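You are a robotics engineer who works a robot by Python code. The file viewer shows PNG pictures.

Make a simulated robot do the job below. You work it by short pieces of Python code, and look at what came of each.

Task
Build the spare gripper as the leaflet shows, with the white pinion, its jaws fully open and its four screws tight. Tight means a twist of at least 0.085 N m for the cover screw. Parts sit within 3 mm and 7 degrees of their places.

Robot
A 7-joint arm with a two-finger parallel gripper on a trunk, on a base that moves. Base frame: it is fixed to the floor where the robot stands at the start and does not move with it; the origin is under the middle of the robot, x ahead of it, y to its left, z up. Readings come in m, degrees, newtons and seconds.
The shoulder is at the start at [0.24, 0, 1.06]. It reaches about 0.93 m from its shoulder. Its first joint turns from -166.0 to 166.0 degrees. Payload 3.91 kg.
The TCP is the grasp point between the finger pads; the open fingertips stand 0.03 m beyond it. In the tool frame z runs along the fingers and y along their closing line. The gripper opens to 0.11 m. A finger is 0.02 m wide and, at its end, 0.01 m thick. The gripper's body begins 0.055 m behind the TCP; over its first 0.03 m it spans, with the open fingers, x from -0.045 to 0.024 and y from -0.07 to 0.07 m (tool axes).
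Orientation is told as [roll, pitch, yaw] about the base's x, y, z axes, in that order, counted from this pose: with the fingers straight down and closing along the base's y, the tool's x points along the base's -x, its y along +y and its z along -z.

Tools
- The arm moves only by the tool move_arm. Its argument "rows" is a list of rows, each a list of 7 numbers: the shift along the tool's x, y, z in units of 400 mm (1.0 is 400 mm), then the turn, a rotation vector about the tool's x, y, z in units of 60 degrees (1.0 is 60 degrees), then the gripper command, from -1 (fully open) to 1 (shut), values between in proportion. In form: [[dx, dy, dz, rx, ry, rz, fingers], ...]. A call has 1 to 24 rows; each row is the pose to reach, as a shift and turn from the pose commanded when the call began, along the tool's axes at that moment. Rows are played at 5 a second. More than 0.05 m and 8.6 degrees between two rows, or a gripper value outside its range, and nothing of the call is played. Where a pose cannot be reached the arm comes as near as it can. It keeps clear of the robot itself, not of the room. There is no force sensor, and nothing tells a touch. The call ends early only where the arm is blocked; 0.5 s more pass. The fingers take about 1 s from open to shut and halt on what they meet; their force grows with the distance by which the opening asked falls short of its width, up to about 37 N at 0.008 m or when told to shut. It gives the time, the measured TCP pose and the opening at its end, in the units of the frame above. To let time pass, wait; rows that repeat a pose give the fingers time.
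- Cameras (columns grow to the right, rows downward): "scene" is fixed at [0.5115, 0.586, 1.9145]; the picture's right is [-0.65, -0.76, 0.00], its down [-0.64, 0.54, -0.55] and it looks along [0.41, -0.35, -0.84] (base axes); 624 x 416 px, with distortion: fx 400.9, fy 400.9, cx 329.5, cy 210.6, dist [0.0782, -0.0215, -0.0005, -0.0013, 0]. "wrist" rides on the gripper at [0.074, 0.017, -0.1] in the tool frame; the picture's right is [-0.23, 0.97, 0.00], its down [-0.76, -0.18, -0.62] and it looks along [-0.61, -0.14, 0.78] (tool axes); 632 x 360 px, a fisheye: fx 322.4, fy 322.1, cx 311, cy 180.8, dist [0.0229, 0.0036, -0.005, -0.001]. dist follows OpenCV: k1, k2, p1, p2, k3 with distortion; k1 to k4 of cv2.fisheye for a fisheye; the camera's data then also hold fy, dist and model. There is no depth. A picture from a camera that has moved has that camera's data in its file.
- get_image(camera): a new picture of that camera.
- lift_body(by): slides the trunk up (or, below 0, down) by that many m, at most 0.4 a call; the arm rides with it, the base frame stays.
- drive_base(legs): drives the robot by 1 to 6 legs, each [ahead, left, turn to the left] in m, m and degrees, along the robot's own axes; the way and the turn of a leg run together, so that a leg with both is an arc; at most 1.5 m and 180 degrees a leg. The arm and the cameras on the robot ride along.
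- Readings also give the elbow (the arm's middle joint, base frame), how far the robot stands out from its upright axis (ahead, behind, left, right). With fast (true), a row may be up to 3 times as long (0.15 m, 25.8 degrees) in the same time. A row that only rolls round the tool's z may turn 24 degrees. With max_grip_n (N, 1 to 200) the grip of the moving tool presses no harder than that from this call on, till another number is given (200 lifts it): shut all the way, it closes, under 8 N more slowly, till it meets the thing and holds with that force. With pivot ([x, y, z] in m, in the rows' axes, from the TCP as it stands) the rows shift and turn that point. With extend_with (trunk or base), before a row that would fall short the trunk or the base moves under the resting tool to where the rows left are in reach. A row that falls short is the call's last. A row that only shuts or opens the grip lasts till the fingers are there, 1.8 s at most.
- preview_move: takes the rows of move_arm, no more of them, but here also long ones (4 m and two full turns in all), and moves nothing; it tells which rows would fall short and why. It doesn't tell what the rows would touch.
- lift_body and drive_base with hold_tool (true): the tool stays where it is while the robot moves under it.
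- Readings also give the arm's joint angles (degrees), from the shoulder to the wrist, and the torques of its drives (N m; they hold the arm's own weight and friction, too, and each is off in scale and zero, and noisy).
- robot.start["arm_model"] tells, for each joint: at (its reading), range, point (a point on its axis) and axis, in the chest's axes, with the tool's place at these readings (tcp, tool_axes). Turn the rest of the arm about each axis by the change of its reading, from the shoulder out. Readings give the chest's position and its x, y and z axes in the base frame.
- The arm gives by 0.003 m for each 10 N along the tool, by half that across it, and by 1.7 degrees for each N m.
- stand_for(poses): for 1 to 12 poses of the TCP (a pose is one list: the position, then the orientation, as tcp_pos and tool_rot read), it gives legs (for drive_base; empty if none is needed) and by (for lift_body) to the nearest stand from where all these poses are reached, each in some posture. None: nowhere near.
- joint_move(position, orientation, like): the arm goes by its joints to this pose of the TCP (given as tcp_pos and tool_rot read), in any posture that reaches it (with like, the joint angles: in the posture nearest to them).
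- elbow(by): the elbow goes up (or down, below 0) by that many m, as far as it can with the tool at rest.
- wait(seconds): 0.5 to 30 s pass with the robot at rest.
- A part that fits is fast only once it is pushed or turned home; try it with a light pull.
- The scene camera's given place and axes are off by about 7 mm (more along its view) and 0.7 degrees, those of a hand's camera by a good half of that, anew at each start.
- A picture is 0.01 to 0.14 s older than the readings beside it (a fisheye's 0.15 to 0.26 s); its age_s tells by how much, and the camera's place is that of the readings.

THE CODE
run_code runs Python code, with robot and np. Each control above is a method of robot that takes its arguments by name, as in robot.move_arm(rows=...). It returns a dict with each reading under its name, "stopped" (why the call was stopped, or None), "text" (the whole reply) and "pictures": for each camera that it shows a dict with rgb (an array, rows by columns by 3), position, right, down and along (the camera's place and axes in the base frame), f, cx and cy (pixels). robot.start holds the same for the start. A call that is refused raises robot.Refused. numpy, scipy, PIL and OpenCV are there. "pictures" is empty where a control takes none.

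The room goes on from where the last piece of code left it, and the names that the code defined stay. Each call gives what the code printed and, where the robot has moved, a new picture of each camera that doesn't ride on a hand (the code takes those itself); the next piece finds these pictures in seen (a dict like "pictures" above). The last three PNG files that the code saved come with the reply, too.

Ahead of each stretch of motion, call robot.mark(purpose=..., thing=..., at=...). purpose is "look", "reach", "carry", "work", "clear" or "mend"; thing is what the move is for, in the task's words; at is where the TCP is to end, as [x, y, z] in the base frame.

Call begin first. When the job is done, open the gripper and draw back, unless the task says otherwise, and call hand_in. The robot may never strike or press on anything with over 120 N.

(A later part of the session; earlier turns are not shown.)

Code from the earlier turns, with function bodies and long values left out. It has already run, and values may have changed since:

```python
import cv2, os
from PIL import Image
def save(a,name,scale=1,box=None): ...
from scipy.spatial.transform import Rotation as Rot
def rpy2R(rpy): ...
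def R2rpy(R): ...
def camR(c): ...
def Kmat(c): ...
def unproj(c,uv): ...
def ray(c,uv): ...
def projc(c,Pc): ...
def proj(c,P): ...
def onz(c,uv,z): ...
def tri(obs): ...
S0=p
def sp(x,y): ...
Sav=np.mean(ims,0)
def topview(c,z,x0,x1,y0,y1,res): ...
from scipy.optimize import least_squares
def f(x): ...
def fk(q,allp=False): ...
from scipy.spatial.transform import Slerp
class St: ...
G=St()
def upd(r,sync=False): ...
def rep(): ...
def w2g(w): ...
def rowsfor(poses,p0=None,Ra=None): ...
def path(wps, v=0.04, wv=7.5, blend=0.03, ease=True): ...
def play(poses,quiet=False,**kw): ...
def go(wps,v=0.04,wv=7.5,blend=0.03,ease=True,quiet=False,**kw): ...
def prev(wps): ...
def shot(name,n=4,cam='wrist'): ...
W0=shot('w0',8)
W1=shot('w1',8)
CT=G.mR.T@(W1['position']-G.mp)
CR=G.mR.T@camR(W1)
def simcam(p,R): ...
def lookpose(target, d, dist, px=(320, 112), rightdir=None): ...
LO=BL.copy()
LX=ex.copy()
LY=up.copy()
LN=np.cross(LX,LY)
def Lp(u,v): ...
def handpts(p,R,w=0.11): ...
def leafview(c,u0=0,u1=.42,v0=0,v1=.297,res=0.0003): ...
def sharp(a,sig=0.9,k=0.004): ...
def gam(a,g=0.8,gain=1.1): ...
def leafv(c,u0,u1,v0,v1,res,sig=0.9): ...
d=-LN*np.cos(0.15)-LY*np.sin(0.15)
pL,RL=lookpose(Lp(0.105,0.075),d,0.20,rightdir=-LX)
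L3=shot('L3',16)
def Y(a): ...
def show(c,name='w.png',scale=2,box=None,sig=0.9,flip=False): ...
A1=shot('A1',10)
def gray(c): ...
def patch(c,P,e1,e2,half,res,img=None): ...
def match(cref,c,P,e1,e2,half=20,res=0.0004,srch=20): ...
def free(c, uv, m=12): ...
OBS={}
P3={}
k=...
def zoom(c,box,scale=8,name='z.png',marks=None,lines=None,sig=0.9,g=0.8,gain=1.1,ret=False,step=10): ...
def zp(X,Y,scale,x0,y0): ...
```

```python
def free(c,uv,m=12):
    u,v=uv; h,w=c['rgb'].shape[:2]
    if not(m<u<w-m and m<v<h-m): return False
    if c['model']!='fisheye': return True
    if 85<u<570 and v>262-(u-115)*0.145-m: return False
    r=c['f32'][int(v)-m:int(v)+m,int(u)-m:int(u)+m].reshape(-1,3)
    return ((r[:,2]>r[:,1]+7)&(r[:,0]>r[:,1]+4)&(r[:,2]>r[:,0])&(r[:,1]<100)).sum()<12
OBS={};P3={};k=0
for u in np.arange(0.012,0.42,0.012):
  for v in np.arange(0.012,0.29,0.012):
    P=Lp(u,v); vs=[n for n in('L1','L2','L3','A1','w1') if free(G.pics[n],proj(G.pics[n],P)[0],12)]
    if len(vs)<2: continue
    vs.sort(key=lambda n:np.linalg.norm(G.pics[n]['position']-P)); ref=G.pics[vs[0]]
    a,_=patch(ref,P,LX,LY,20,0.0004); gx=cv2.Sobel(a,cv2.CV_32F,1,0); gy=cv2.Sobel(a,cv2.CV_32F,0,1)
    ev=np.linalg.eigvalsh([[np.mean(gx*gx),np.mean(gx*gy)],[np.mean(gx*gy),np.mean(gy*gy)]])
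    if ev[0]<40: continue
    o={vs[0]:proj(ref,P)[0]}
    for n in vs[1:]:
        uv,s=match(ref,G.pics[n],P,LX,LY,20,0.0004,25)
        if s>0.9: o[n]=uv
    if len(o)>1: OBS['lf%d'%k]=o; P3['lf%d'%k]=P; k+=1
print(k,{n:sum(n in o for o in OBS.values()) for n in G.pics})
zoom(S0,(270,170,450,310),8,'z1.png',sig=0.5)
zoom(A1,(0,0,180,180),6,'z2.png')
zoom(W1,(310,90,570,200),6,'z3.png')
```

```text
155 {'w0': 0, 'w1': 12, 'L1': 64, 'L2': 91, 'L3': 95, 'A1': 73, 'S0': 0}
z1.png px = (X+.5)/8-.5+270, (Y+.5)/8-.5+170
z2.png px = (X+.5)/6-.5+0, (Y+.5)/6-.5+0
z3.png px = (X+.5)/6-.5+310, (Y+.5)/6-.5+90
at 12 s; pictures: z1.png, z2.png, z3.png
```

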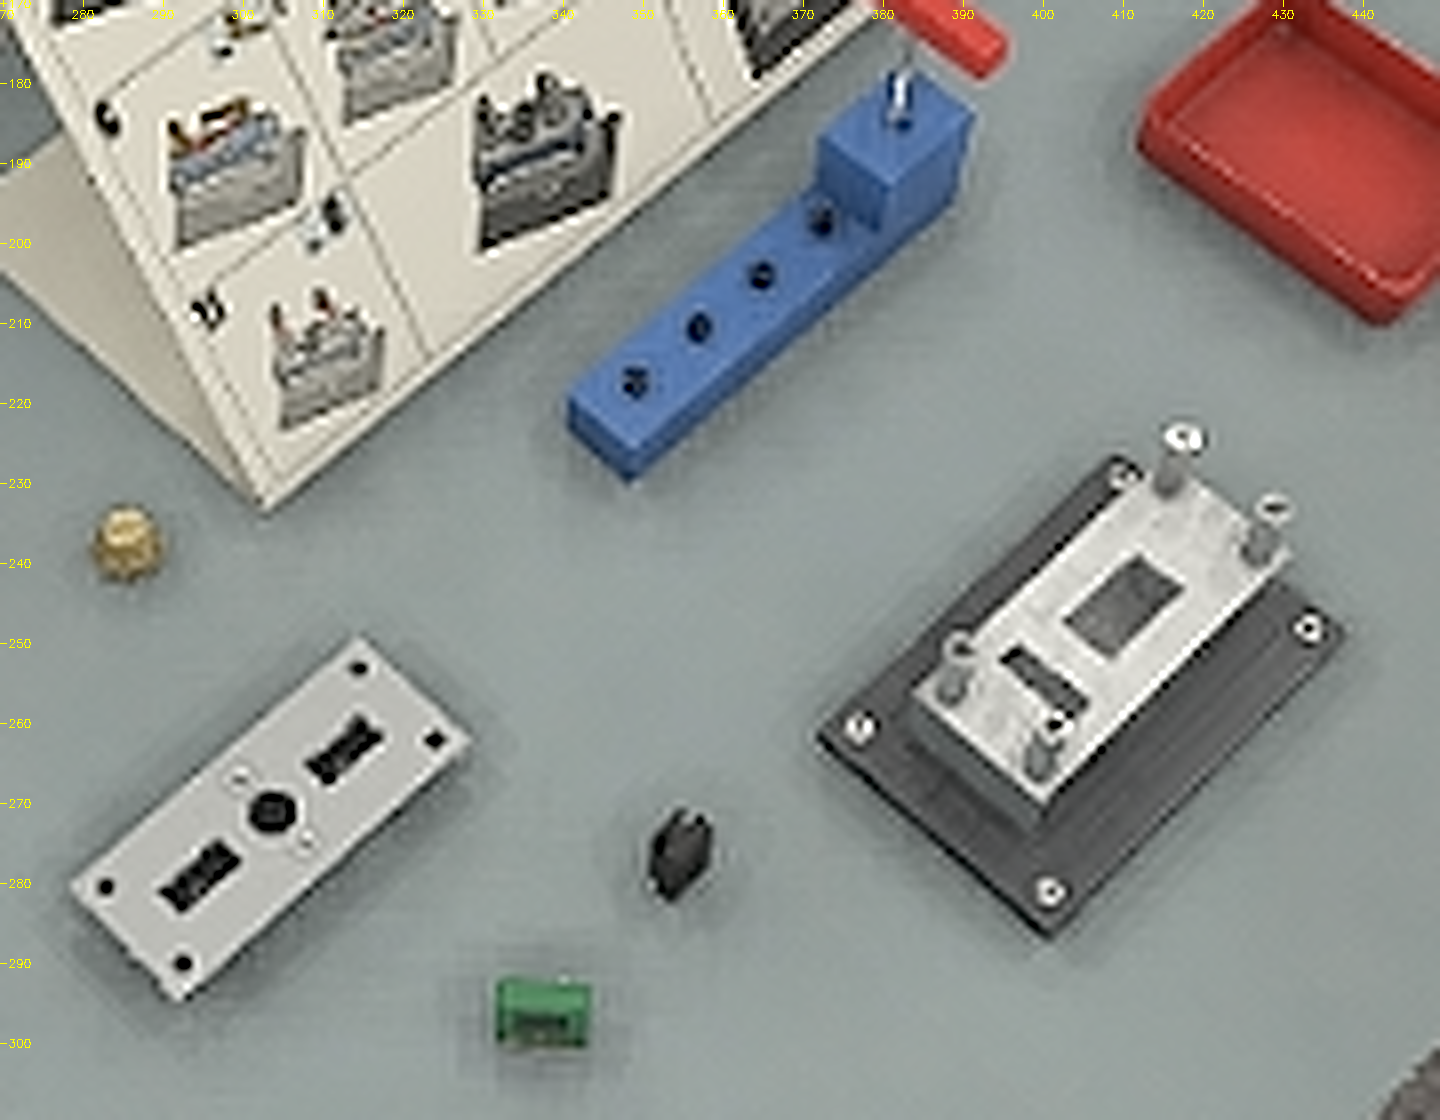

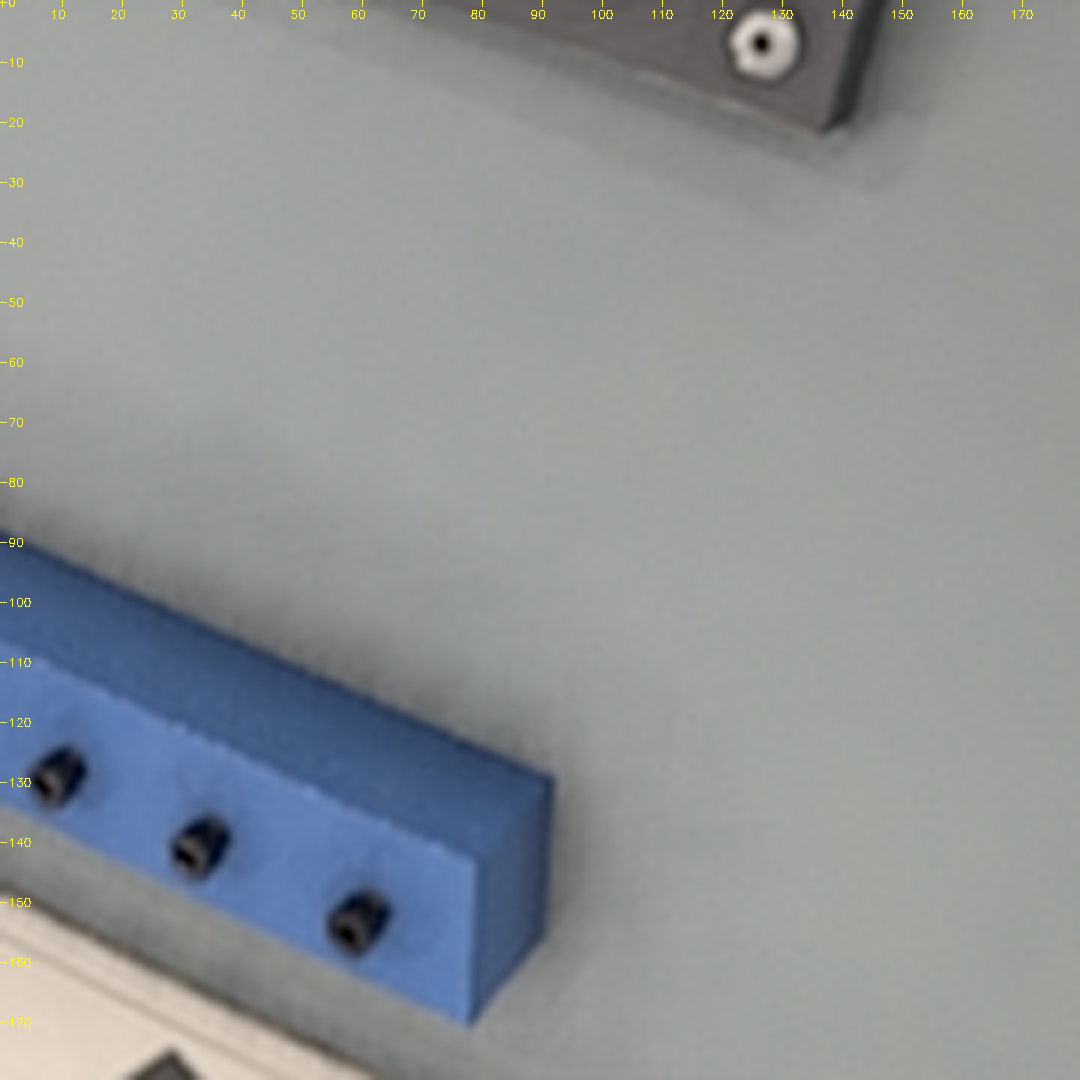

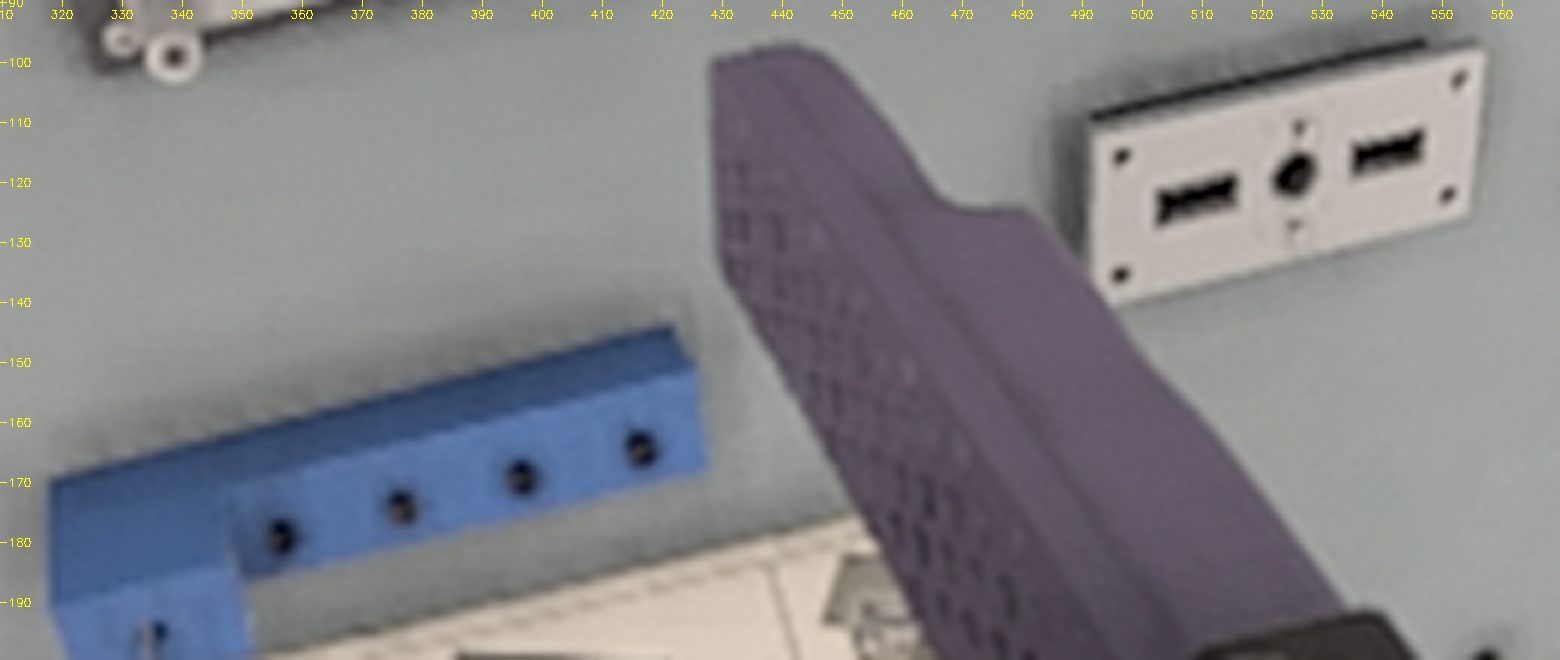

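```python
def addobs(view,sc,x0,y0,**kw):
    for k,v in kw.items(): OBS.setdefault(k,{})[view]=zp(v[0],v[1],sc,x0,y0)
addobs('w1',9,290,0,fNR=(208,375),fNL=(1127,143),fFR=(363,867),pNR=(365,637),pNL=(1218,425),pFR=(442,895),pFL=(1258,691))
addobs('S0',8,270,170,fNR=(1309,628),fNL=(1050,891),fFL=(860,727),fFR=(1122,476),pNR=(1274,508),pNL=(1055,724),pFL=(961,648),pFR=(1184,437),cFR=(359,668),cNR=(435,740),cFL=(106,887),cNL=(184,963),cC=(273,812),s1=(635,382),s2=(699,327),s3=(761,274),s4=(822,221),bNLb=(630,485))
addobs('A1',6,180,30,cNR=(230,825),cFR=(155,1005),cNL=(948,1109),cC=(555,1060))
addobs('A1',6,0,0,fFL=(765,43),s1=(360,922),s2=(201,848),s3=(59,777),bNLt=(476,858),bFLt=(469,1026),bNLb=(553,777))
addobs('w1',6,310,90,cNR=(1121,156),cFR=(1120,274),cNL=(1459,78),cFL=(1448,195),cC=(1295,174),s1=(642,450),s2=(522,478),s3=(402,507),s4=(282,537),bNLt=(697,372),bFLt=(709,469),bNLb=(672,324))
def blob(c,uv,r=5,sign=-1):
    g=gray(c); uv=np.array(uv,float)
    for _ in range(5):
        t=np.arange(-r,r+.01,.5); U,V=np.meshgrid(t,t)
        a=cv2.remap(g,(U+uv[0]).astype(np.float32),(V+uv[1]).astype(np.float32),cv2.INTER_LINEAR)*sign
        rr=np.hypot(U,V); bg=np.median(a[(rr>r-1)&(rr<=r)]); w=np.clip(a-bg-0.25*(a[rr<r].max()-bg),0,None)*(rr<r)
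        uv=uv+np.array([(w*U).sum(),(w*V).sum()])/w.sum()
    return uv
OBS['sp1']={'S0':blob(S0,sp(1042,731),7),'w0':blob(W0,(376.5,106.5),10),'w1':blob(W1,(215.5,13.5),11)}
OBS['sp2']={'S0':blob(S0,sp(1005,656),7),'w0':blob(W0,(362.5,141.5),10),'w1':blob(W1,(209,57),11)}
OBS['sp3']={'S0':blob(S0,(188,248),7),'w0':blob(W0,(598.5,240),5),'w1':blob(W1,(572,206),6)}
OBS['sp4']={'S0':blob(S0,(210,244),7),'w0':blob(W0,(590,237.5),5),'w1':blob(W1,(558,202),6)}
OBS['bh']={'S0':blob(S0,sp(1095,493),3.5),'w0':blob(W0,(270.3,185.2),6),'w1':blob(W1,(131.3,118.3),6)}
OBS['fNL']['w0']=blob(W0,(525.3,117.8),4.5,1); OBS['cC']['w0']=blob(W0,(580,185),4.5)
for c in G.pics.values():
    if 'pos0' not in c: c['pos0']=c['position'].copy(); c['R0']=camR(c)
CT0=np.array([0.074,0.0175,-0.1]); CR0=Rot.from_matrix([c['tR'].T@c['R0'] for n,c in G.pics.items() if 'tR' in c]).mean().as_matrix()
from scipy.sparse import lil_matrix
def toolprior(c):
    # blend of the TCP reading and of the camera's reported place
    R2=c['R0']@CR0.T; R=Rot.from_matrix([c['tR'],R2]).mean().as_matrix()
    return 0.5*(c['tp']+c['pos0']-R2@CT0),R
HE=np.zeros(6)
def BA(verbose=True,sp_=0.0007,sr_=0.12):
    global HE,CT,CR
    pts=[k for k,o in OBS.items() if len(o)>1]
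    views=[n for n in G.pics if any(n in OBS[k] for k in pts)]
    for k in pts:
        if k not in P3: P3[k]=tri([(G.pics[n],uv) for n,uv in OBS[k].items()])[0]
    pri={n:(toolprior(G.pics[n]) if 'tR' in G.pics[n] else None) for n in views}
    idx={n:np.array([i for i,k in enumerate(pts) if n in OBS[k]]) for n in views}
    uvs={n:np.array([OBS[pts[i]][n] for i in idx[n]]) for n in views}
    wt={n:np.array([1/0.5 if pts[i][:2]=='lf' else 1/0.35 for i in idx[n]]) for n in views}
    nv=len(views); x0=np.r_[HE,np.concatenate([G.pics[n].get('dx',np.zeros(6)) for n in views]),np.array([P3[k] for k in pts]).ravel()]
    def pose(x,j):
        n=views[j]; d=x[6+6*j:12+6*j]; c=G.pics[n]; dR=Rot.from_rotvec(d[3:]).as_matrix()
        if pri[n] is None: return c['pos0']+d[:3],dR@c['R0'],None,None
        p=pri[n][0]+d[:3]; R=dR@pri[n][1]
        return p+R@(CT0+x[:3]),R@Rot.from_rotvec(x[3:6]).as_matrix()@CR0,p,R
    def res(x):
        P=x[6+6*nv:].reshape(-1,3); o=[x[:3]/0.003,x[3:6]/np.radians(0.35)]
        for j,n in enumerate(views):
            d=x[6+6*j:12+6*j]
            o.append(np.r_[d[:3]/0.007,d[3:]/np.radians(0.7)] if pri[n] is None else np.r_[d[:3]/sp_,d[3:]/np.radians(sr_)])
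            cp,cR,_,_=pose(x,j); o.append(((projc(G.pics[n],(P[idx[n]]-cp)@cR)-uvs[n])*wt[n][:,None]).ravel())
        return np.concatenate(o)
    m=len(res(x0)); S=lil_matrix((m,len(x0)),dtype=int); S[:6,:6]=1; r=6
    for j,n in enumerate(views):
        S[r:r+6,6+6*j:12+6*j]=1; r+=6
        for i in idx[n]:
            S[r:r+2,:6]=1; S[r:r+2,6+6*j:12+6*j]=1; S[r:r+2,6+6*nv+3*i:9+6*nv+3*i]=1; r+=2
    from scipy.optimize._numdiff import approx_derivative,group_columns
    S=S.tocsr(); gr=group_columns(S); x=x0.copy()
    for it in range(12):
        f=res(x); J=approx_derivative(res,x,method='2-point',abs_step=1e-7,sparsity=(S,gr)).toarray()
        w=1/np.sqrt(1+(f/2.5)**2); H=(J*w[:,None]).T@(J*w[:,None]); dx=np.linalg.solve(H+1e-6*np.eye(len(x)),-(J*w[:,None]).T@(f*w)); x=x+dx
        if np.abs(dx).max()<1e-5: break
    HE=x[:6].copy(); CT=CT0+HE[:3]; CR=Rot.from_rotvec(HE[3:]).as_matrix()@CR0
    sd=np.sqrt(np.diag(np.linalg.inv(H))[:6]); print('HE mm',HE[:3]*1000,'deg',np.degrees(HE[3:]),'sd',sd[:3]*1000,np.degrees(sd[3:]))
    P=x[6+6*nv:].reshape(-1,3)
    for i,k in enumerate(pts): P3[k]=P[i]
    for j,n in enumerate(views):
        c=G.pics[n]; cp,cR,p,R=pose(x,j); c['position']=cp; c['right'],c['down'],c['along']=cR.T; c['dx']=x[6+6*j:12+6*j].copy(); c['p']=p; c['R']=R
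        e=proj(c,P[idx[n]])-uvs[n]
        if verbose:
            s='%s n=%d rms %.2f'%(n,len(e),np.sqrt(np.median((e**2).sum(1))))
            if p is not None: s+=' -tcp %s -cam %s -cmd %s rot-cmd %s'%(np.round((p-c['tp'])*1e3,1),np.round((p-(c['pos0']-c['R0']@CR0.T@CT0))*1e3,1),np.round((p-c['cp'])*1e3,1),np.round(Rot.from_matrix(R@c['cR'].T).as_rotvec(degrees=True),2))
            else: s+=' %s %s'%(c['dx'][:3]*1e3,np.degrees(c['dx'][3:]))
            print(s)
BA()
for k in P3:
    if k[:2]!='lf': print(k,P3[k],[round(float(np.linalg.norm(proj(G.pics[n],P3[k])[0]-uv)),2) for n,uv in OBS[k].items()])
```

```text
HE mm [ 3.5906 -3.0374 -2.1134] deg [-0.0592  0.3761  0.0542] sd [1.303  1.668  2.0232] [0.1156 0.1437 0.1063]
w0 n=7 rms 0.09 -tcp [ 0.  -0.1 -1.2] -cam [-0.3  0.3  0.6] -cmd [ 0.  -0.1 -1.2] rot-cmd [ 0.03  0.06 -0.03]
w1 n=36 rms 0.15 -tcp [-0.1  0.3  0.9] -cam [ 0.1 -0.8  0.3] -cmd [-0.1  0.3  0.9] rot-cmd [-0.05 -0.03 -0.03]
L1 n=64 rms 0.08 -tcp [ 0.2  1.5 -0.9] -cam [ 1.1 -1.1  0.6] -cmd [0.1 1.  1.2] rot-cmd [-0.07  0.16 -0.11]
L2 n=91 rms 0.06 -tcp [-0.5  0.9  0.8] -cam [-0.7  0.   0.8] -cmd [-1.1  1.3  3. ] rot-cmd [-0.24  0.14 -0.22]
L3 n=95 rms 0.07 -tcp [-0.2  0.1 -1. ] -cam [-0.3 -1.  -1.2] -cmd [ 0.5 -1.5 -1.1] rot-cmd [ 0.11 -0.19 -0.18]
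A1 n=84 rms 0.10 -tcp [-0.6  0.8 -0.1] -cam [ 1.3 -1.1  0.2] -cmd [1.5 0.8 2.6] rot-cmd [-0.13 -0.06 -0.03]
S0 n=23 rms 0.11 [ 0.6066  0.6167 -4.6343] [-0.098  -0.4517  0.1819]
fNR [ 0.7466 -0.0072  0.856 ] [0.0, 0.01]
fNL [0.735  0.1412 0.8573] [0.29, 0.08, 0.35]
fFR [ 0.8346 -0.0011  0.8581] [0.11, 0.23]
pNR [0.7692 0.0089 0.9317] [0.03, 0.06]
pNL [0.7598 0.1285 0.9332] [0.02, 0.04]
pFR [0.8091 0.0117 0.9323] [0.05, 0.11]
pFL [0.8003 0.1317 0.9318] [0.08, 0.16]
fFL [0.8243 0.1472 0.8555] [0.12, 0.03]
cFR [0.9549 0.2736 0.8673] [0.28, 0.16, 0.2]
cNR [0.9158 0.2712 0.8664] [0.03, 0.09, 0.17]
cFL [0.9469 0.3947 0.8668] [0.11, 0.07]
cNL [0.9064 0.3912 0.8675] [0.03, 0.2, 0.37]
cC [0.9312 0.3332 0.8665] [0.11, 0.13, 0.19, 0.18]
s1 [0.978  0.12   0.8774] [0.03, 0.15, 0.3]
s2 [0.9807 0.0847 0.8773] [0.08, 0.03, 0.03]
s3 [0.9835 0.0495 0.8769] [0.11, 0.05, 0.06]
s4 [0.9859 0.0142 0.8777] [0.1, 0.05]
bNLb [0.9581 0.1382 0.8469] [0.23, 0.16, 0.31]
bNLt [0.9584 0.1384 0.8717] [0.24, 0.49]
bFLt [0.993  0.1412 0.8734] [0.05, 0.08]
sp1 [ 0.6715 -0.1293  0.8518] [0.18, 0.03, 0.07]
sp2 [ 0.7303 -0.1608  0.8509] [0.13, 0.03, 0.04]
sp3 [1.2171 0.5434 0.8533] [0.01, 0.09, 0.07]
sp4 [1.1864 0.4878 0.8532] [0.07, 0.06, 0.03]
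bh [ 0.7851 -0.3398  0.8522] [0.15, 0.22, 0.13]
at 12 s; pictures: none, as the robot has not moved
```

```python
def mosaic(ims,name,cols=2):
    h=max(i.shape[0] for i in ims); w=max(i.shape[1] for i in ims); rows=-(-len(ims)//cols)
    M=np.zeros((rows*h,cols*w,3),np.uint8)
    for k,i in enumerate(ims): M[k//cols*h:k//cols*h+i.shape[0],k%cols*w:k%cols*w+i.shape[1]]=i
    Image.fromarray(M).save(name)
def tproj(c,T): return projc(c,(np.asarray(T,float).reshape(-1,3)-CT)@CR)
def tipmarks(c,hw=0.01):
    w=c['w']; return tproj(c,[[x,s*w/2,0.03] for s in(-1,1) for x in(hw,-hw)])
L2b=G.pics['L2']
mosaic([zoom(L2b,(175,130,235,190),10,ret=True,marks=tipmarks(L2b)),zoom(L2b,(405,88,465,148),10,ret=True,marks=tipmarks(L2b)),zoom(A1,(225,120,285,180),10,ret=True,marks=tipmarks(A1)),zoom(A1,(350,95,410,155),10,ret=True,marks=tipmarks(A1))],'z1.png')
r=robot.get_image(camera='wrist'); print(r['text'],r['taken'])
```

```text
taken
at 12 s; pictures: z1.png
```

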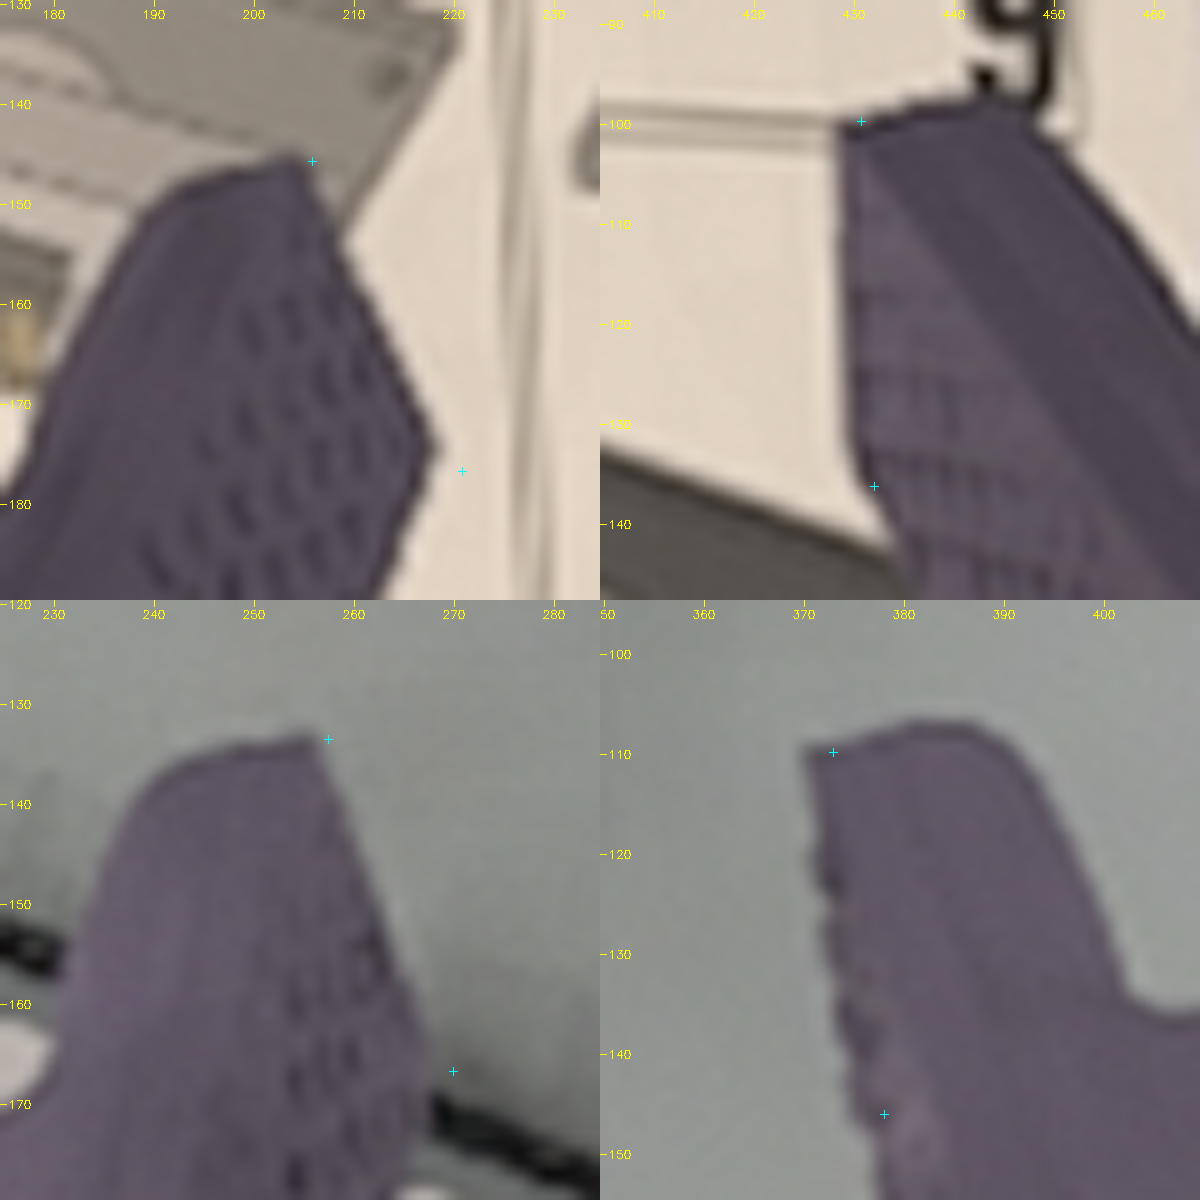

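```python
TIPS=[((1,-1,0.1102),(204.6,144.6)),((-1,-1,0.1102),(218.7,174.1)),((1,1,0.1102),(428.2,99.8)),((-1,1,0.1102),(429.4,134.0)),((1,-1,0.055),(255.9,132.4)),((-1,-1,0.055),(267.4,163.6)),((1,1,0.055),(369.8,109.2))]
def tipres(he,hw,zt):
    T=np.array([[a*hw,s*w/2,zt] for (a,s,w),_ in TIPS]); R=Rot.from_rotvec(he[3:6]).as_matrix()@CR0
    return (projc(W1,(T-CT0-he[:3])@R)-np.array([u for _,u in TIPS])).ravel()
r=least_squares(lambda x:np.r_[tipres(x,x[6],0.03)/0.4,(x[3:6]-HE[3:])/np.radians(0.13)],np.r_[HE,0.01]); print(r.x[:3]*1e3,np.degrees(r.x[3:6]),r.x[6],r.fun)
import inspect
```

```text
[ 3.1385 -1.9759 -3.2621] [ 0.0272  0.3797 -0.0638] 0.00944485519955366 [ 0.0941  0.1294 -0.023  -0.5255 -0.686  -0.9884 -0.4004 -0.4671 -0.4812  0.6455  0.1945  0.9539  1.2881  0.2583  0.665   0.0279 -0.9073]
at 12 s; pictures: none, as the robot has not moved
```

```python
from scipy.optimize._numdiff import approx_derivative,group_columns
def BA(verbose=True,sp_=0.0007,sr_=0.12,last=100):
    global HE,CT,CR
    pts=[k for k,o in OBS.items() if len(o)>1]
    views=[n for n in G.pics if any(n in OBS[k] for k in pts)]
    for k in pts:
        if k not in P3: P3[k]=tri([(G.pics[n],uv) for n,uv in OBS[k].items()])[0]
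    pri={n:(toolprior(G.pics[n]) if 'tR' in G.pics[n] else None) for n in views}
    idx={n:np.array([i for i,k in enumerate(pts) if n in OBS[k]]) for n in views}
    uvs={n:np.array([OBS[pts[i]][n] for i in idx[n]]) for n in views}
    wt={n:np.array([1/0.35 if pts[i][:2]=='lf' else 1/0.3 for i in idx[n]]) for n in views}
    nv=len(views); x0=np.r_[HE,np.concatenate([G.pics[n].get('dx',np.zeros(6)) for n in views]),np.array([P3[k] for k in pts]).ravel()]
    def pose(x,j):
        n=views[j]; d=x[6+6*j:12+6*j]; c=G.pics[n]; dR=Rot.from_rotvec(d[3:]).as_matrix()
        if pri[n] is None: return c['pos0']+d[:3],dR@c['R0'],None,None
        p=pri[n][0]+d[:3]; R=dR@pri[n][1]
        return p+R@(CT0+x[:3]),R@Rot.from_rotvec(x[3:6]).as_matrix()@CR0,p,R
    def res(x):
        P=x[6+6*nv:].reshape(-1,3); o=[x[:3]/0.003,x[3:6]/np.radians(0.35),tipres(x[:6],0.00944,0.03)/0.8]
        for j,n in enumerate(views):
            d=x[6+6*j:12+6*j]
            o.append(np.r_[d[:3]/0.007,d[3:]/np.radians(0.7)] if pri[n] is None else np.r_[d[:3]/sp_,d[3:]/np.radians(sr_)])
            cp,cR,_,_=pose(x,j); o.append(((projc(G.pics[n],(P[idx[n]]-cp)@cR)-uvs[n])*wt[n][:,None]).ravel())
        return np.concatenate(o)
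    m=len(res(x0)); S=lil_matrix((m,len(x0)),dtype=int); r=6+2*len(TIPS); S[:r,:6]=1
    for j,n in enumerate(views):
        S[r:r+6,6+6*j:12+6*j]=1; r+=6
        for i in idx[n]:
            S[r:r+2,:6]=1; S[r:r+2,6+6*j:12+6*j]=1; S[r:r+2,6+6*nv+3*i:9+6*nv+3*i]=1; r+=2
    S=S.tocsr(); gr=group_columns(S); x=x0.copy()
    for it in range(12):
        f=res(x); J=approx_derivative(res,x,method='2-point',abs_step=1e-7,sparsity=(S,gr)).toarray()
        w=1/np.sqrt(1+(f/2.5)**2); H=(J*w[:,None]).T@(J*w[:,None]); dx=np.linalg.solve(H+1e-6*np.eye(len(x)),-(J*w[:,None]).T@(f*w)); x=x+dx
        if np.abs(dx).max()<1e-5: break
    HE=x[:6].copy(); CT=CT0+HE[:3]; CR=Rot.from_rotvec(HE[3:]).as_matrix()@CR0
    sd=np.sqrt(np.diag(np.linalg.inv(H))[:6]); print('HE mm',HE[:3]*1000,'deg',np.degrees(HE[3:]),'sd',sd[:3]*1000,np.degrees(sd[3:]))
    P=x[6+6*nv:].reshape(-1,3)
    for i,k in enumerate(pts): P3[k]=P[i]
    for j,n in enumerate(views):
        c=G.pics[n]; cp,cR,p,R=pose(x,j); c['position']=cp; c['right'],c['down'],c['along']=cR.T; c['dx']=x[6+6*j:12+6*j].copy(); c['p']=p; c['R']=R
        e=proj(c,P[idx[n]])-uvs[n]
        if verbose and j>=nv-last:
            s='%s n=%d rms %.2f'%(n,len(e),np.sqrt(np.median((e**2).sum(1))))
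            if p is not None: s+=' -tcp %s -cam %s -cmd %s rot-cmd %s'%(np.round((p-c['tp'])*1e3,1),np.round((p-(c['pos0']-c['R0']@CR0.T@CT0))*1e3,1),np.round((p-c['cp'])*1e3,1),np.round(Rot.from_matrix(R@c['cR'].T).as_rotvec(degrees=True),2))
            else: s+=' %s %s'%(c['dx'][:3]*1e3,np.degrees(c['dx'][3:]))
            print(s)
def setpose(c,p,R):
    c['p']=p; c['R']=R; c['position']=p+R@CT; c['right'],c['down'],c['along']=(R@CR).T
def shot(name,n=8,cam='wrist'):
    cs=[robot.get_image(camera=cam)['pictures'][cam] for _ in range(n)]
    c=dict(cs[-1]); c['f32']=np.mean([x['rgb'].astype(np.float32) for x in cs],0); c['rgb']=c['f32'].round().clip(0,255).astype(np.uint8)
    if cam=='wrist':
        c['tp']=G.mp.copy(); c['tR']=G.mR.copy(); c['cp']=G.p.copy(); c['cR']=G.R.copy(); c['w']=G.r['grip_width']; c['q']=G.q.copy()
        c['pos0']=c['position'].copy(); c['R0']=camR(c); setpose(c,*toolprior(c))
        G.pics[name]=c
    else:
        for k in('position','right','down','along'): c[k]=S0[k]
    return c
BA()
def Rz(a): return Rot.from_euler('z',a,degrees=True).as_matrix()
def fitpts(model,x0,obs,sig=None):
    # obs: list of (cam, key, uv); model(x,key)->3D
    x0=np.array(x0,float)
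    def f(x):
        o=np.concatenate([proj(c,model(x,k))[0]-uv for c,k,uv in obs])/0.4
        return o if sig is None else np.r_[o,(x-x0)/np.array(sig)]
    r=least_squares(f,x0,x_scale='jac'); sd=np.sqrt(np.diag(np.linalg.pinv(r.jac.T@r.jac)))
    print('fit',r.x,'\n sd',sd,'\n res px',np.round(r.fun[:2*len(obs)]*0.4,1)); return r.x
def boxm(x,k): return np.array([x[0],x[1],x[2]])+Rz(x[3])@np.array([k[0]*x[4]/2,k[1]*x[5]/2,k[2]*x[6]])
o=[(A1,k,zp(*u,6,180,30)) for k,u in [((-1,-1,0),(755,228)),((-1,1,0),(829,211)),((-1,-1,1),(752,320)),((-1,1,1),(833,303)),((1,-1,1),(814,555)),((1,1,1),(890,541))]]
o+=[(W1,k,zp(*u,8,440,20)) for k,u in [((-1,1,0),(556,203)),((-1,-1,0),(533,232)),((-1,1,1),(645,250)),((-1,-1,1),(622,290)),((1,1,1),(730,347)),((1,-1,1),(708,382))]]
pcb=fitpts(boxm,[0.81,0.31,0.847,45,0.03,0.008,0.03],o)
for k in ['pNR','pNL','pFR','pFL','fNR','fNL','fFR','fFL','bNLb']: print(k,P3[k])
for nm,a,b in [('pkNR',(573,568),(1185,588)),('pkNL',(841,500),(1111,660)),('pkFL',(865,634),(1063,622)),('pkFR',(597,697),(1139,552)),('slNR',(943,436),(1090,700)),('slFL',(1046,626),(998,660)),('slFR',(979,640),(1018,643)),('blkNR',(272,527),(1293,552)),('blkNL',(1200,290),(1044,803))]:
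    print(nm,tri([(W1,zp(*a,9,290,0)),(S0,zp(*b,8,270,170))]))
```

```text
HE mm [ 3.068  -2.0981 -3.2871] deg [-0.0477  0.3993 -0.0106] sd [0.3655 0.3294 0.503 ] [0.1049 0.1188 0.0853]
w0 n=7 rms 0.08 -tcp [ 0.1 -0.1 -1.2] -cam [-0.2  0.3  0.6] -cmd [ 0.1 -0.1 -1.2] rot-cmd [ 0.02  0.05 -0.04]
w1 n=36 rms 0.14 -tcp [-0.3  0.3  0.9] -cam [-0.1 -0.8  0.3] -cmd [-0.3  0.3  0.9] rot-cmd [-0.05 -0.01 -0.04]
L1 n=64 rms 0.08 -tcp [ 0.4  1.6 -0.8] -cam [ 1.2 -1.   0.7] -cmd [0.2 1.1 1.3] rot-cmd [-0.06  0.16 -0.09]
L2 n=91 rms 0.06 -tcp [-0.5  1.1  0.7] -cam [-0.7  0.2  0.8] -cmd [-1.1  1.5  2.9] rot-cmd [-0.28  0.12 -0.2 ]
L3 n=95 rms 0.07 -tcp [-0.2  0.1 -1.1] -cam [-0.4 -1.  -1.2] -cmd [ 0.4 -1.5 -1.2] rot-cmd [ 0.13 -0.18 -0.21]
A1 n=84 rms 0.10 -tcp [-0.5  0.6 -0.2] -cam [ 1.4 -1.3  0.2] -cmd [1.6 0.6 2.5] rot-cmd [-0.12 -0.04 -0.06]
S0 n=23 rms 0.09 [ 0.8096  1.7466 -4.7588] [-0.149  -0.4301  0.2228]
fit [ 0.8136  0.3096  0.8476 45.352   0.0313  0.0094  0.0343] 
 sd [0.0003 0.0003 0.0009 0.4067 0.0003 0.0002 0.0007] 
 res px [ 0.3 -0.1 -0.2  0.1 -0.   0.1 -0.1 -0.1  0.1 -0.   0.  -0.3  0.3 -0.3 -0.3  0.3  0.4  0.2 -0.4 -0.4  0.5  0.4 -0.3  0.3]
pNR [0.7693 0.0099 0.9329]
pNL [0.7597 0.1294 0.9344]
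pFR [0.8091 0.0127 0.9335]
pFL [0.8002 0.1326 0.933 ]
fNR [ 0.7465 -0.0063  0.8573]
fNL [0.7349 0.142  0.8586]
fFR [ 0.8345 -0.0001  0.8594]
fFL [0.8243 0.1477 0.8558]
bNLb [0.9578 0.1393 0.8482]
pkNR (array([0.7752, 0.0409, 0.9032]), [0.05616992116862913, 0.02662639042127142])
pkNL (array([0.7725, 0.0813, 0.9021]), [0.019620663798682023, 0.009451254815644907])
pkFL (array([0.7944, 0.0824, 0.9004]), [0.03709521206142518, 0.018011240374706628])
pkFR (array([0.7967, 0.0411, 0.9005]), [0.028418635243710876, 0.013592281003466544])
slNR (array([0.7662, 0.0978, 0.9009]), [0.3644724987391943, 0.17703286441262764])
slFL (array([0.7986, 0.1103, 0.8993]), [0.1511605769524143, 0.07459461020207489])
slFR (array([0.7991, 0.0998, 0.8988]), [0.03605646378812548, 0.017711888621825767])
blkNR (array([ 0.7608, -0.0003,  0.9012]), [0.21162708248915518, 0.09954407249187715])
blkNL (array([0.7494, 0.1384, 0.9015]), [0.06085841386029796, 0.030156993273768296])
at 12 s; pictures: none, as the robot has not moved
```

```python
def path(wps,v=0.04,wv=7.5,blend=0.03,ease=True):
    P=[G.p];Rs=[G.R];Gs=[G.g]
    for w in wps:
        P.append(np.array(w[0],float)); Rs.append(w[1] if len(w)>1 and w[1] is not None else Rs[-1]); Gs.append(w[2] if len(w)>2 and w[2] is not None else Gs[-1])
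    L=[]
    for i in range(len(P)-1):
        rv=Rot.from_matrix(Rs[i].T@Rs[i+1]).as_rotvec(degrees=True)
        vi=wps[i][3] if len(wps[i])>3 else v
        L.append(max(np.linalg.norm(P[i+1]-P[i])/vi,np.linalg.norm(rv)/wv,1e-3))
    S=np.r_[0,np.cumsum(L)]; sl=Slerp(S,Rot.from_matrix(Rs)); P=np.array(P)
    T=S[-1]; a=min(2.0,T) if ease else 0
    n=max(1,int(np.ceil(T+a))); out=[]
    for k in range(1,n+1):
        t=k/n*(T+a)
        if not ease: s=t
        elif t<a: s=t*t/(2*a)
        elif t>T: s=T-(T+a-t)**2/(2*a)
        else: s=t-a/2
        s=min(max(s,0),T)
        h=min(blend/v,s,T-s); ss=np.linspace(s-h,s+h,9)
        p=np.array([np.interp(ss,S,P[:,j]).mean() for j in range(3)])
        out.append((p,sl([s]).as_matrix()[0],float(Gs[min(len(Gs)-1,max(1,int(np.searchsorted(S,s))))])))
    return out
OFF=np.array([0.001,0.0005,0.002])
tg=np.array([pcb[0],pcb[1],0.904])
robot.mark(purpose='reach',thing='green board',at=list(tg))
go([(tg-OFF+[0,0,0.03],Y(45.3),w2g(0.028)),(tg-OFF,None,None,0.015)])
A2=shot('A2')
def boxlines(x):
    Ls=[]
    for z in(0,1): Ls.append(np.array([boxm(x,(a,b,z)) for a,b in[(-1,-1),(-1,1),(1,1),(1,-1),(-1,-1)]]))
    for a,b in[(-1,-1),(-1,1),(1,1),(1,-1)]: Ls.append(np.array([boxm(x,(a,b,0)),boxm(x,(a,b,1))]))
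    return Ls
def dens(L,n=8): return np.concatenate([np.linspace(L[i],L[i+1],n) for i in range(len(L)-1)])
def PL(c,Ls): return [proj(c,dens(L)) for L in Ls]
show(A2); zoom(A2,(250,70,390,200),8,'z1.png',lines=PL(A2,boxlines(pcb))); print(A2['p'])
```

```text
t 13.3 tcp [0.8128 0.3072 0.9039] rot [0.0, 0.1, 45.0] w 0.0286 | err mm [ 0.2 -1.9  1.9] deg [-0.07  0.07 -0.3 ] stop None
   q [-79.2  93.9  84.2 125.2  83.4  92.5  88.7] tq [-1.12, 13.37, -8.53, -3.58, -0.11, 0.14, 0.02] elbow [0.5402, 0.5451, 1.091] chest [0.3392, 0.1975, 1.0605]
z1.png px = (X+.5)/8-.5+250, (Y+.5)/8-.5+70
[0.8132 0.3073 0.9033]
at 13 s; pictures: scene, w.png, z1.png
```

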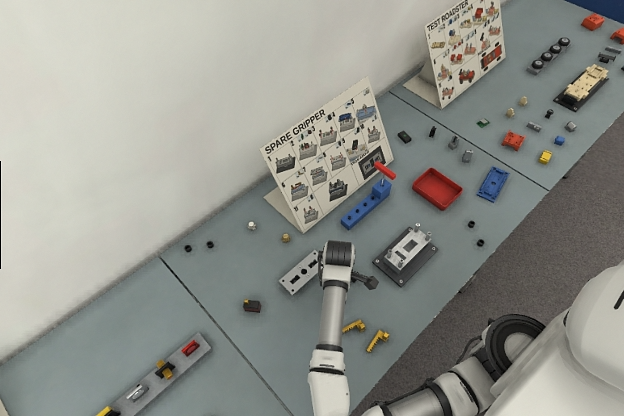

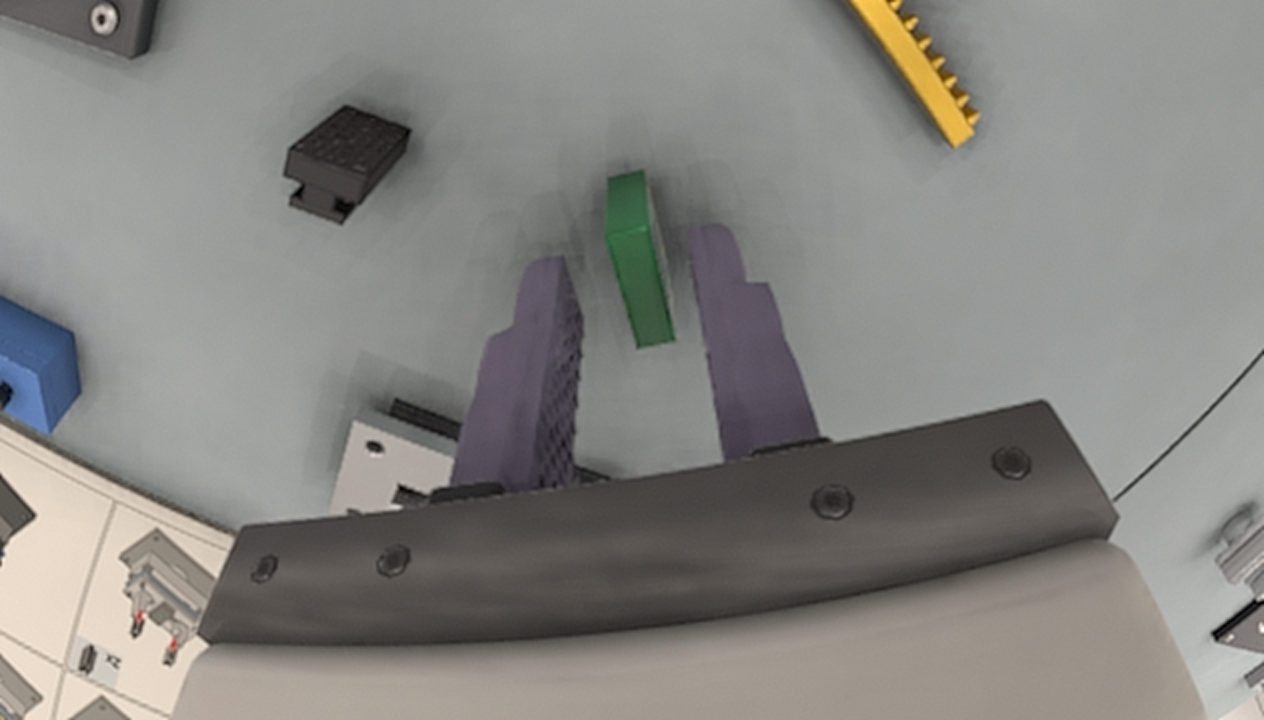

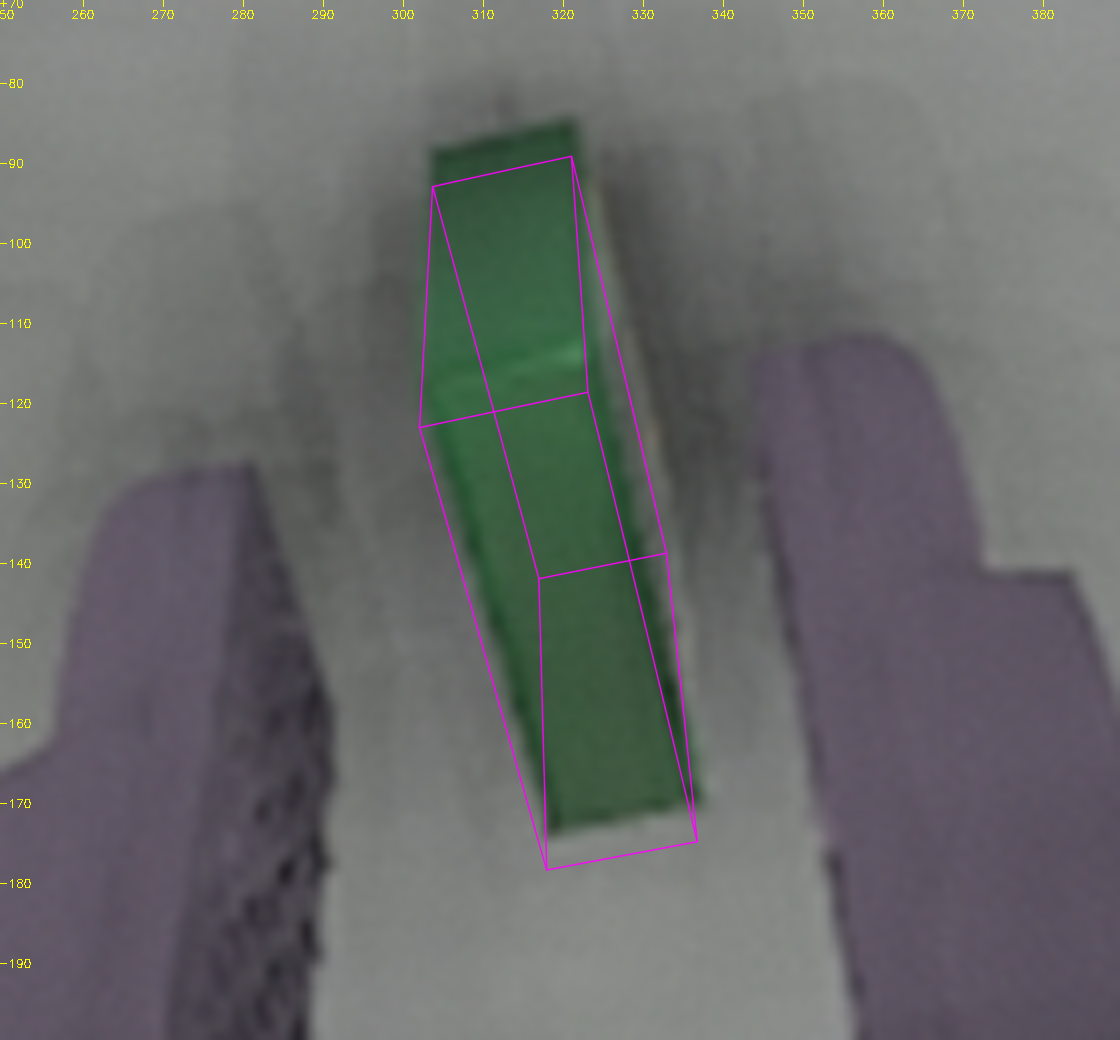

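```python
def addleaf(n):
    c=G.pics[n]; m=0
    for k in OBS:
        if k[:2]!='lf': continue
        P=P3[k]
        if (c['position']-P)@LN<0.05 or not free(c,proj(c,P)[0],12): continue
        ref=min(OBS[k],key=lambda v:np.linalg.norm(proj(G.pics[v],P)[0]-OBS[k][v])+100*np.linalg.norm(G.pics[v]['position']-P)+1e3*(v==n))
        uv,s=match(G.pics[ref],c,P,LX,LY,20,0.0004,15)
        if s>0.88: OBS[k][n]=uv; m+=1
    return m
print(addleaf('A2'))
for k,u in [('g1',(755,228)),('g2',(829,211)),('g3',(814,555)),('g4',(890,541))]: OBS[k]={'A1':zp(*u,6,180,30)}
for k,u in [('g2',(556,203)),('g1',(533,232)),('g4',(730,347)),('g3',(708,382))]: OBS[k]['w1']=zp(*u,8,440,20)
addobs('A2',8,250,70,g1=(429,149),g2=(579,116),g3=(546,839),g4=(705,804))
OBS['fFL']['A2']=blob(A2,(51.5,9),10,1); OBS['fFL']['A1']=blob(A1,OBS['fFL']['A1'],8,1)
OBS['cNR']['A2']=blob(A2,(187,223),7); 
BA(last=3)
print([ (k,P3[k]) for k in('g1','g2','g3','g4')])
o=[(A1,k,zp(*u,6,180,30)) for k,u in [((-1,-1,0),(755,228)),((-1,1,0),(829,211)),((1,-1,1),(814,555)),((1,1,1),(890,541))]]
o+=[(W1,k,zp(*u,8,440,20)) for k,u in [((-1,1,0),(556,203)),((-1,-1,0),(533,232)),((-1,1,1),(645,250)),((-1,-1,1),(622,290)),((1,1,1),(730,347)),((1,-1,1),(708,382))]]
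o+=[(A2,k,zp(*u,8,250,70)) for k,u in [((-1,-1,0),(429,149)),((-1,1,0),(579,116)),((1,-1,1),(546,839)),((1,1,1),(705,804)),((-1,-1,1),(421,390)),((-1,1,1),(590,352))]]
pcb=fitpts(boxm,pcb,o)
print('in tool',A2['R'].T@(pcb[:3]+[0,0,pcb[6]]-A2['p']))
```

```text
18
HE mm [ 3.0542 -1.9979 -3.4726] deg [ 0.0029  0.44   -0.034 ] sd [0.3594 0.3003 0.4925] [0.09   0.1135 0.0804]
A1 n=88 rms 0.11 -tcp [-1.   0.3 -0.5] -cam [ 1.  -1.7 -0.2] -cmd [1.1 0.3 2.2] rot-cmd [-0.14 -0.02  0.02]
S0 n=23 rms 0.09 [ 0.4122  2.0339 -4.2458] [-0.1878 -0.4023  0.2816]
A2 n=24 rms 0.10 -tcp [ 1.9  0.7 -0.3] -cam [1.1 0.4 0.9] -cmd [ 2.  -1.3  1.6] rot-cmd [-0.08  0.02 -0.31]
[('g1', array([0.8047, 0.2939, 0.8496])), ('g2', array([0.7988, 0.3016, 0.8461])), ('g3', array([0.8265, 0.3162, 0.8838])), ('g4', array([0.8214, 0.3243, 0.88  ]))]
fit [ 0.8129  0.309   0.8473 45.5923  0.0311  0.0096  0.035 ] 
 sd [0.0003 0.0002 0.0009 0.2483 0.0002 0.0001 0.0005] 
 res px [ 0.1 -0.1 -0.1 -0.  -0.1  0.   0.2 -0.3  0.2 -0.6 -0.5  0.2  0.5  0.1 -0.4 -0.3  0.6  0.2 -0.3  0.2  0.4  0.1 -0.5  0.3  0.2 -0.3 -0.1  0.3 -0.4 -0.1  0.3
  0. ]
in tool [0.0004 0.002  0.0213]
at 13 s; pictures: none, as the robot has not moved
```

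```python
def close(force=None,n=1):
    kw={} if force is None else dict(max_grip_n=force)
    return play([(G.p,G.R,1.0)]*n,**kw)
p1=G.p+A2['R']@np.array([0.0004,0.002,0])
play([(p1,Y(45.7),G.g),(p1,Y(45.7),1.0)],max_grip_n=25)
A3=shot('A3')
HC=np.mean([P3[k] for k in('pNR','pNL','pFR','pFL')],0); v=(P3['pNL']+P3['pFL']-P3['pNR']-P3['pFR']); HY=np.degrees(np.arctan2(-v[0],v[1])); print(HC,HY)
def H(a,b,z): return np.r_[(HC+Rz(HY)@[a,b,0])[:2],z]
prev([(G.p+[0,0,0.08],None),(H(0,0.12,1.01),Y(115)),(H(0,0.033,1.0),Y(184.4)),(H(0,0.033,0.93),Y(184.4))])
zoom(A3,(250,70,390,200),8,'z1.png')
```

```text
t 14.9 tcp [0.8131 0.3073 0.9024] rot [0.1, 0.1, 45.5] w 0.0089 | err mm [ 2.2 -3.   0.4] deg [-0.    0.14 -0.2 ] stop None
   q [-79.5  93.8  84.2 125.4  83.5  92.4  88.3] tq [-0.61, 13.59, -8.43, -3.76, -0.07, 0.18, 0.0] elbow [0.5395, 0.543, 1.0886] chest [0.3392, 0.1976, 1.0605]
[0.7844 0.0708 0.9337] 4.4481562133752774
every row is in reach
z1.png px = (X+.5)/8-.5+250, (Y+.5)/8-.5+70
at 15 s; pictures: scene, z1.png
```

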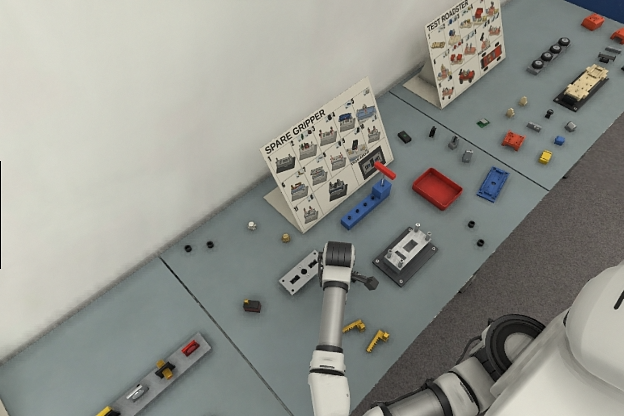

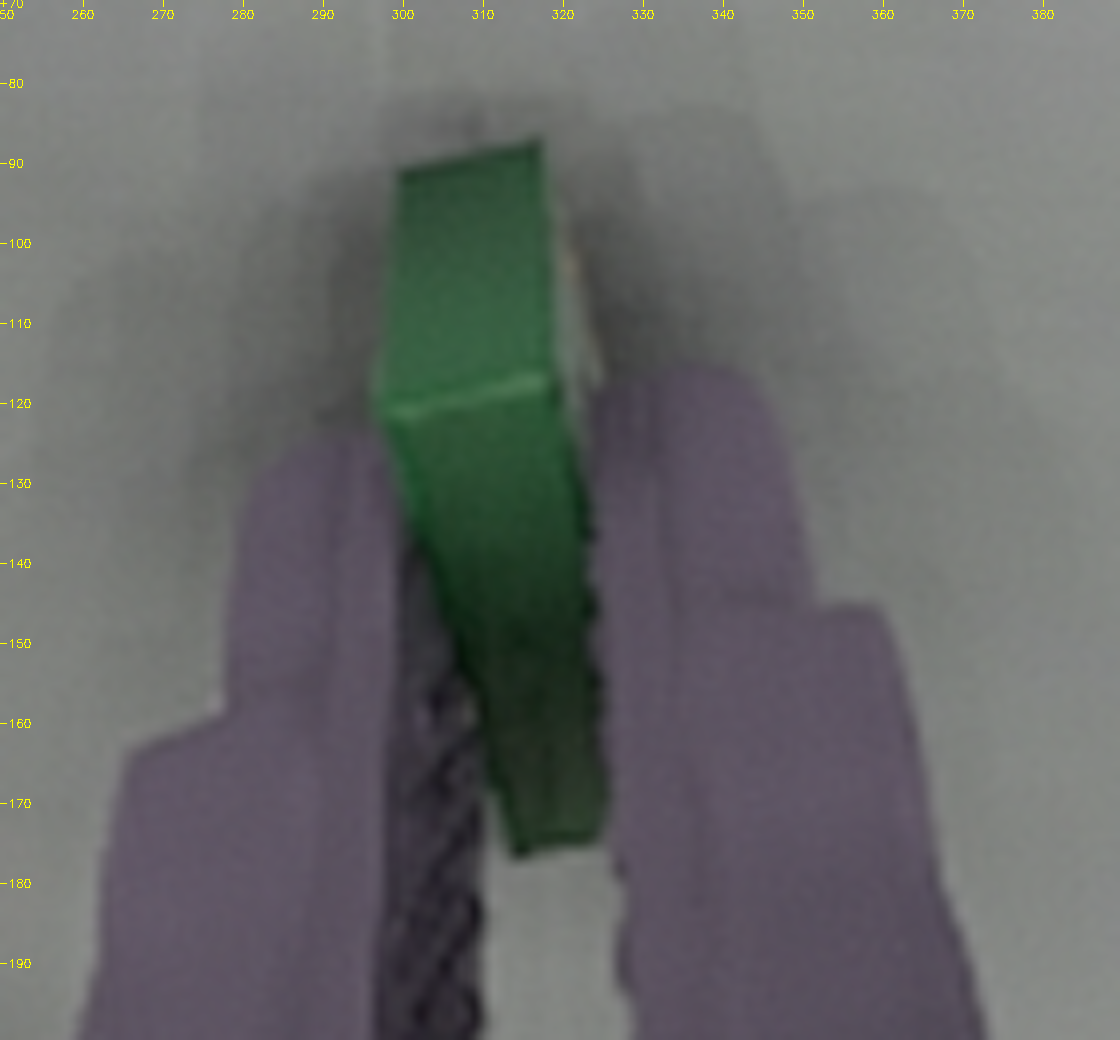

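```python
OBS['fFL']['A3']=blob(A3,(47,10),10,1); OBS['cNR']['A3']=blob(A3,(183,224),7); print(addleaf('A3'))
robot.mark(purpose='carry',thing='green board',at=list(H(0,0.033,0.933)))
go([(G.p+[0,0,0.07],Y(55)),(H(0,0.13,1.015),Y(120)),(H(0,0.033,1.01),Y(180)),(H(0,0.033,0.985)-OFF,Y(184.4))])
B1=shot('B1'); show(B1)
def housing(z=0.9015):
    R=lambda a,b,w,l:np.array([H(a+i*w/2,b+j*l/2,z) for i,j in[(-1,-1),(-1,1),(1,1),(1,-1),(-1,-1)]])
    return [R(0,0,0.06,0.14),R(0,-0.0095,0.0215,0.041),R(0,0.0335,0.033,0.0105)]+[circ(H(a,b,HC[2]),0.005) for a in(-.02,.02) for b in(-.06,.06)]
def circ(c,r,n=24):
    t=np.linspace(0,2*np.pi,n+1); return np.array(c)+np.c_[r*np.cos(t),r*np.sin(t),0*t]
zoom(B1,(210,0,510,220),5,'z1.png',lines=PL(B1,housing()))
```

```text
18
t 19.7 tcp [0.7821 0.1027 0.9825] rot [-0.1, -0.1, -175.5] w 0.0089 | err mm [ 1.3 -0.5 -0.5] deg [0.09 0.11 0.1 ] stop None
   q [-53.2 109.8  77.  128.1  66.5  87.7 -81.1] tq [-0.87, 11.85, -8.11, -5.79, -0.01, 0.13, 0.05] elbow [0.6674, 0.4449, 1.1867] chest [0.3377, 0.1979, 1.0593]
z1.png px = (X+.5)/5-.5+210, (Y+.5)/5-.5+0
at 20 s; pictures: scene, w.png, z1.png
```

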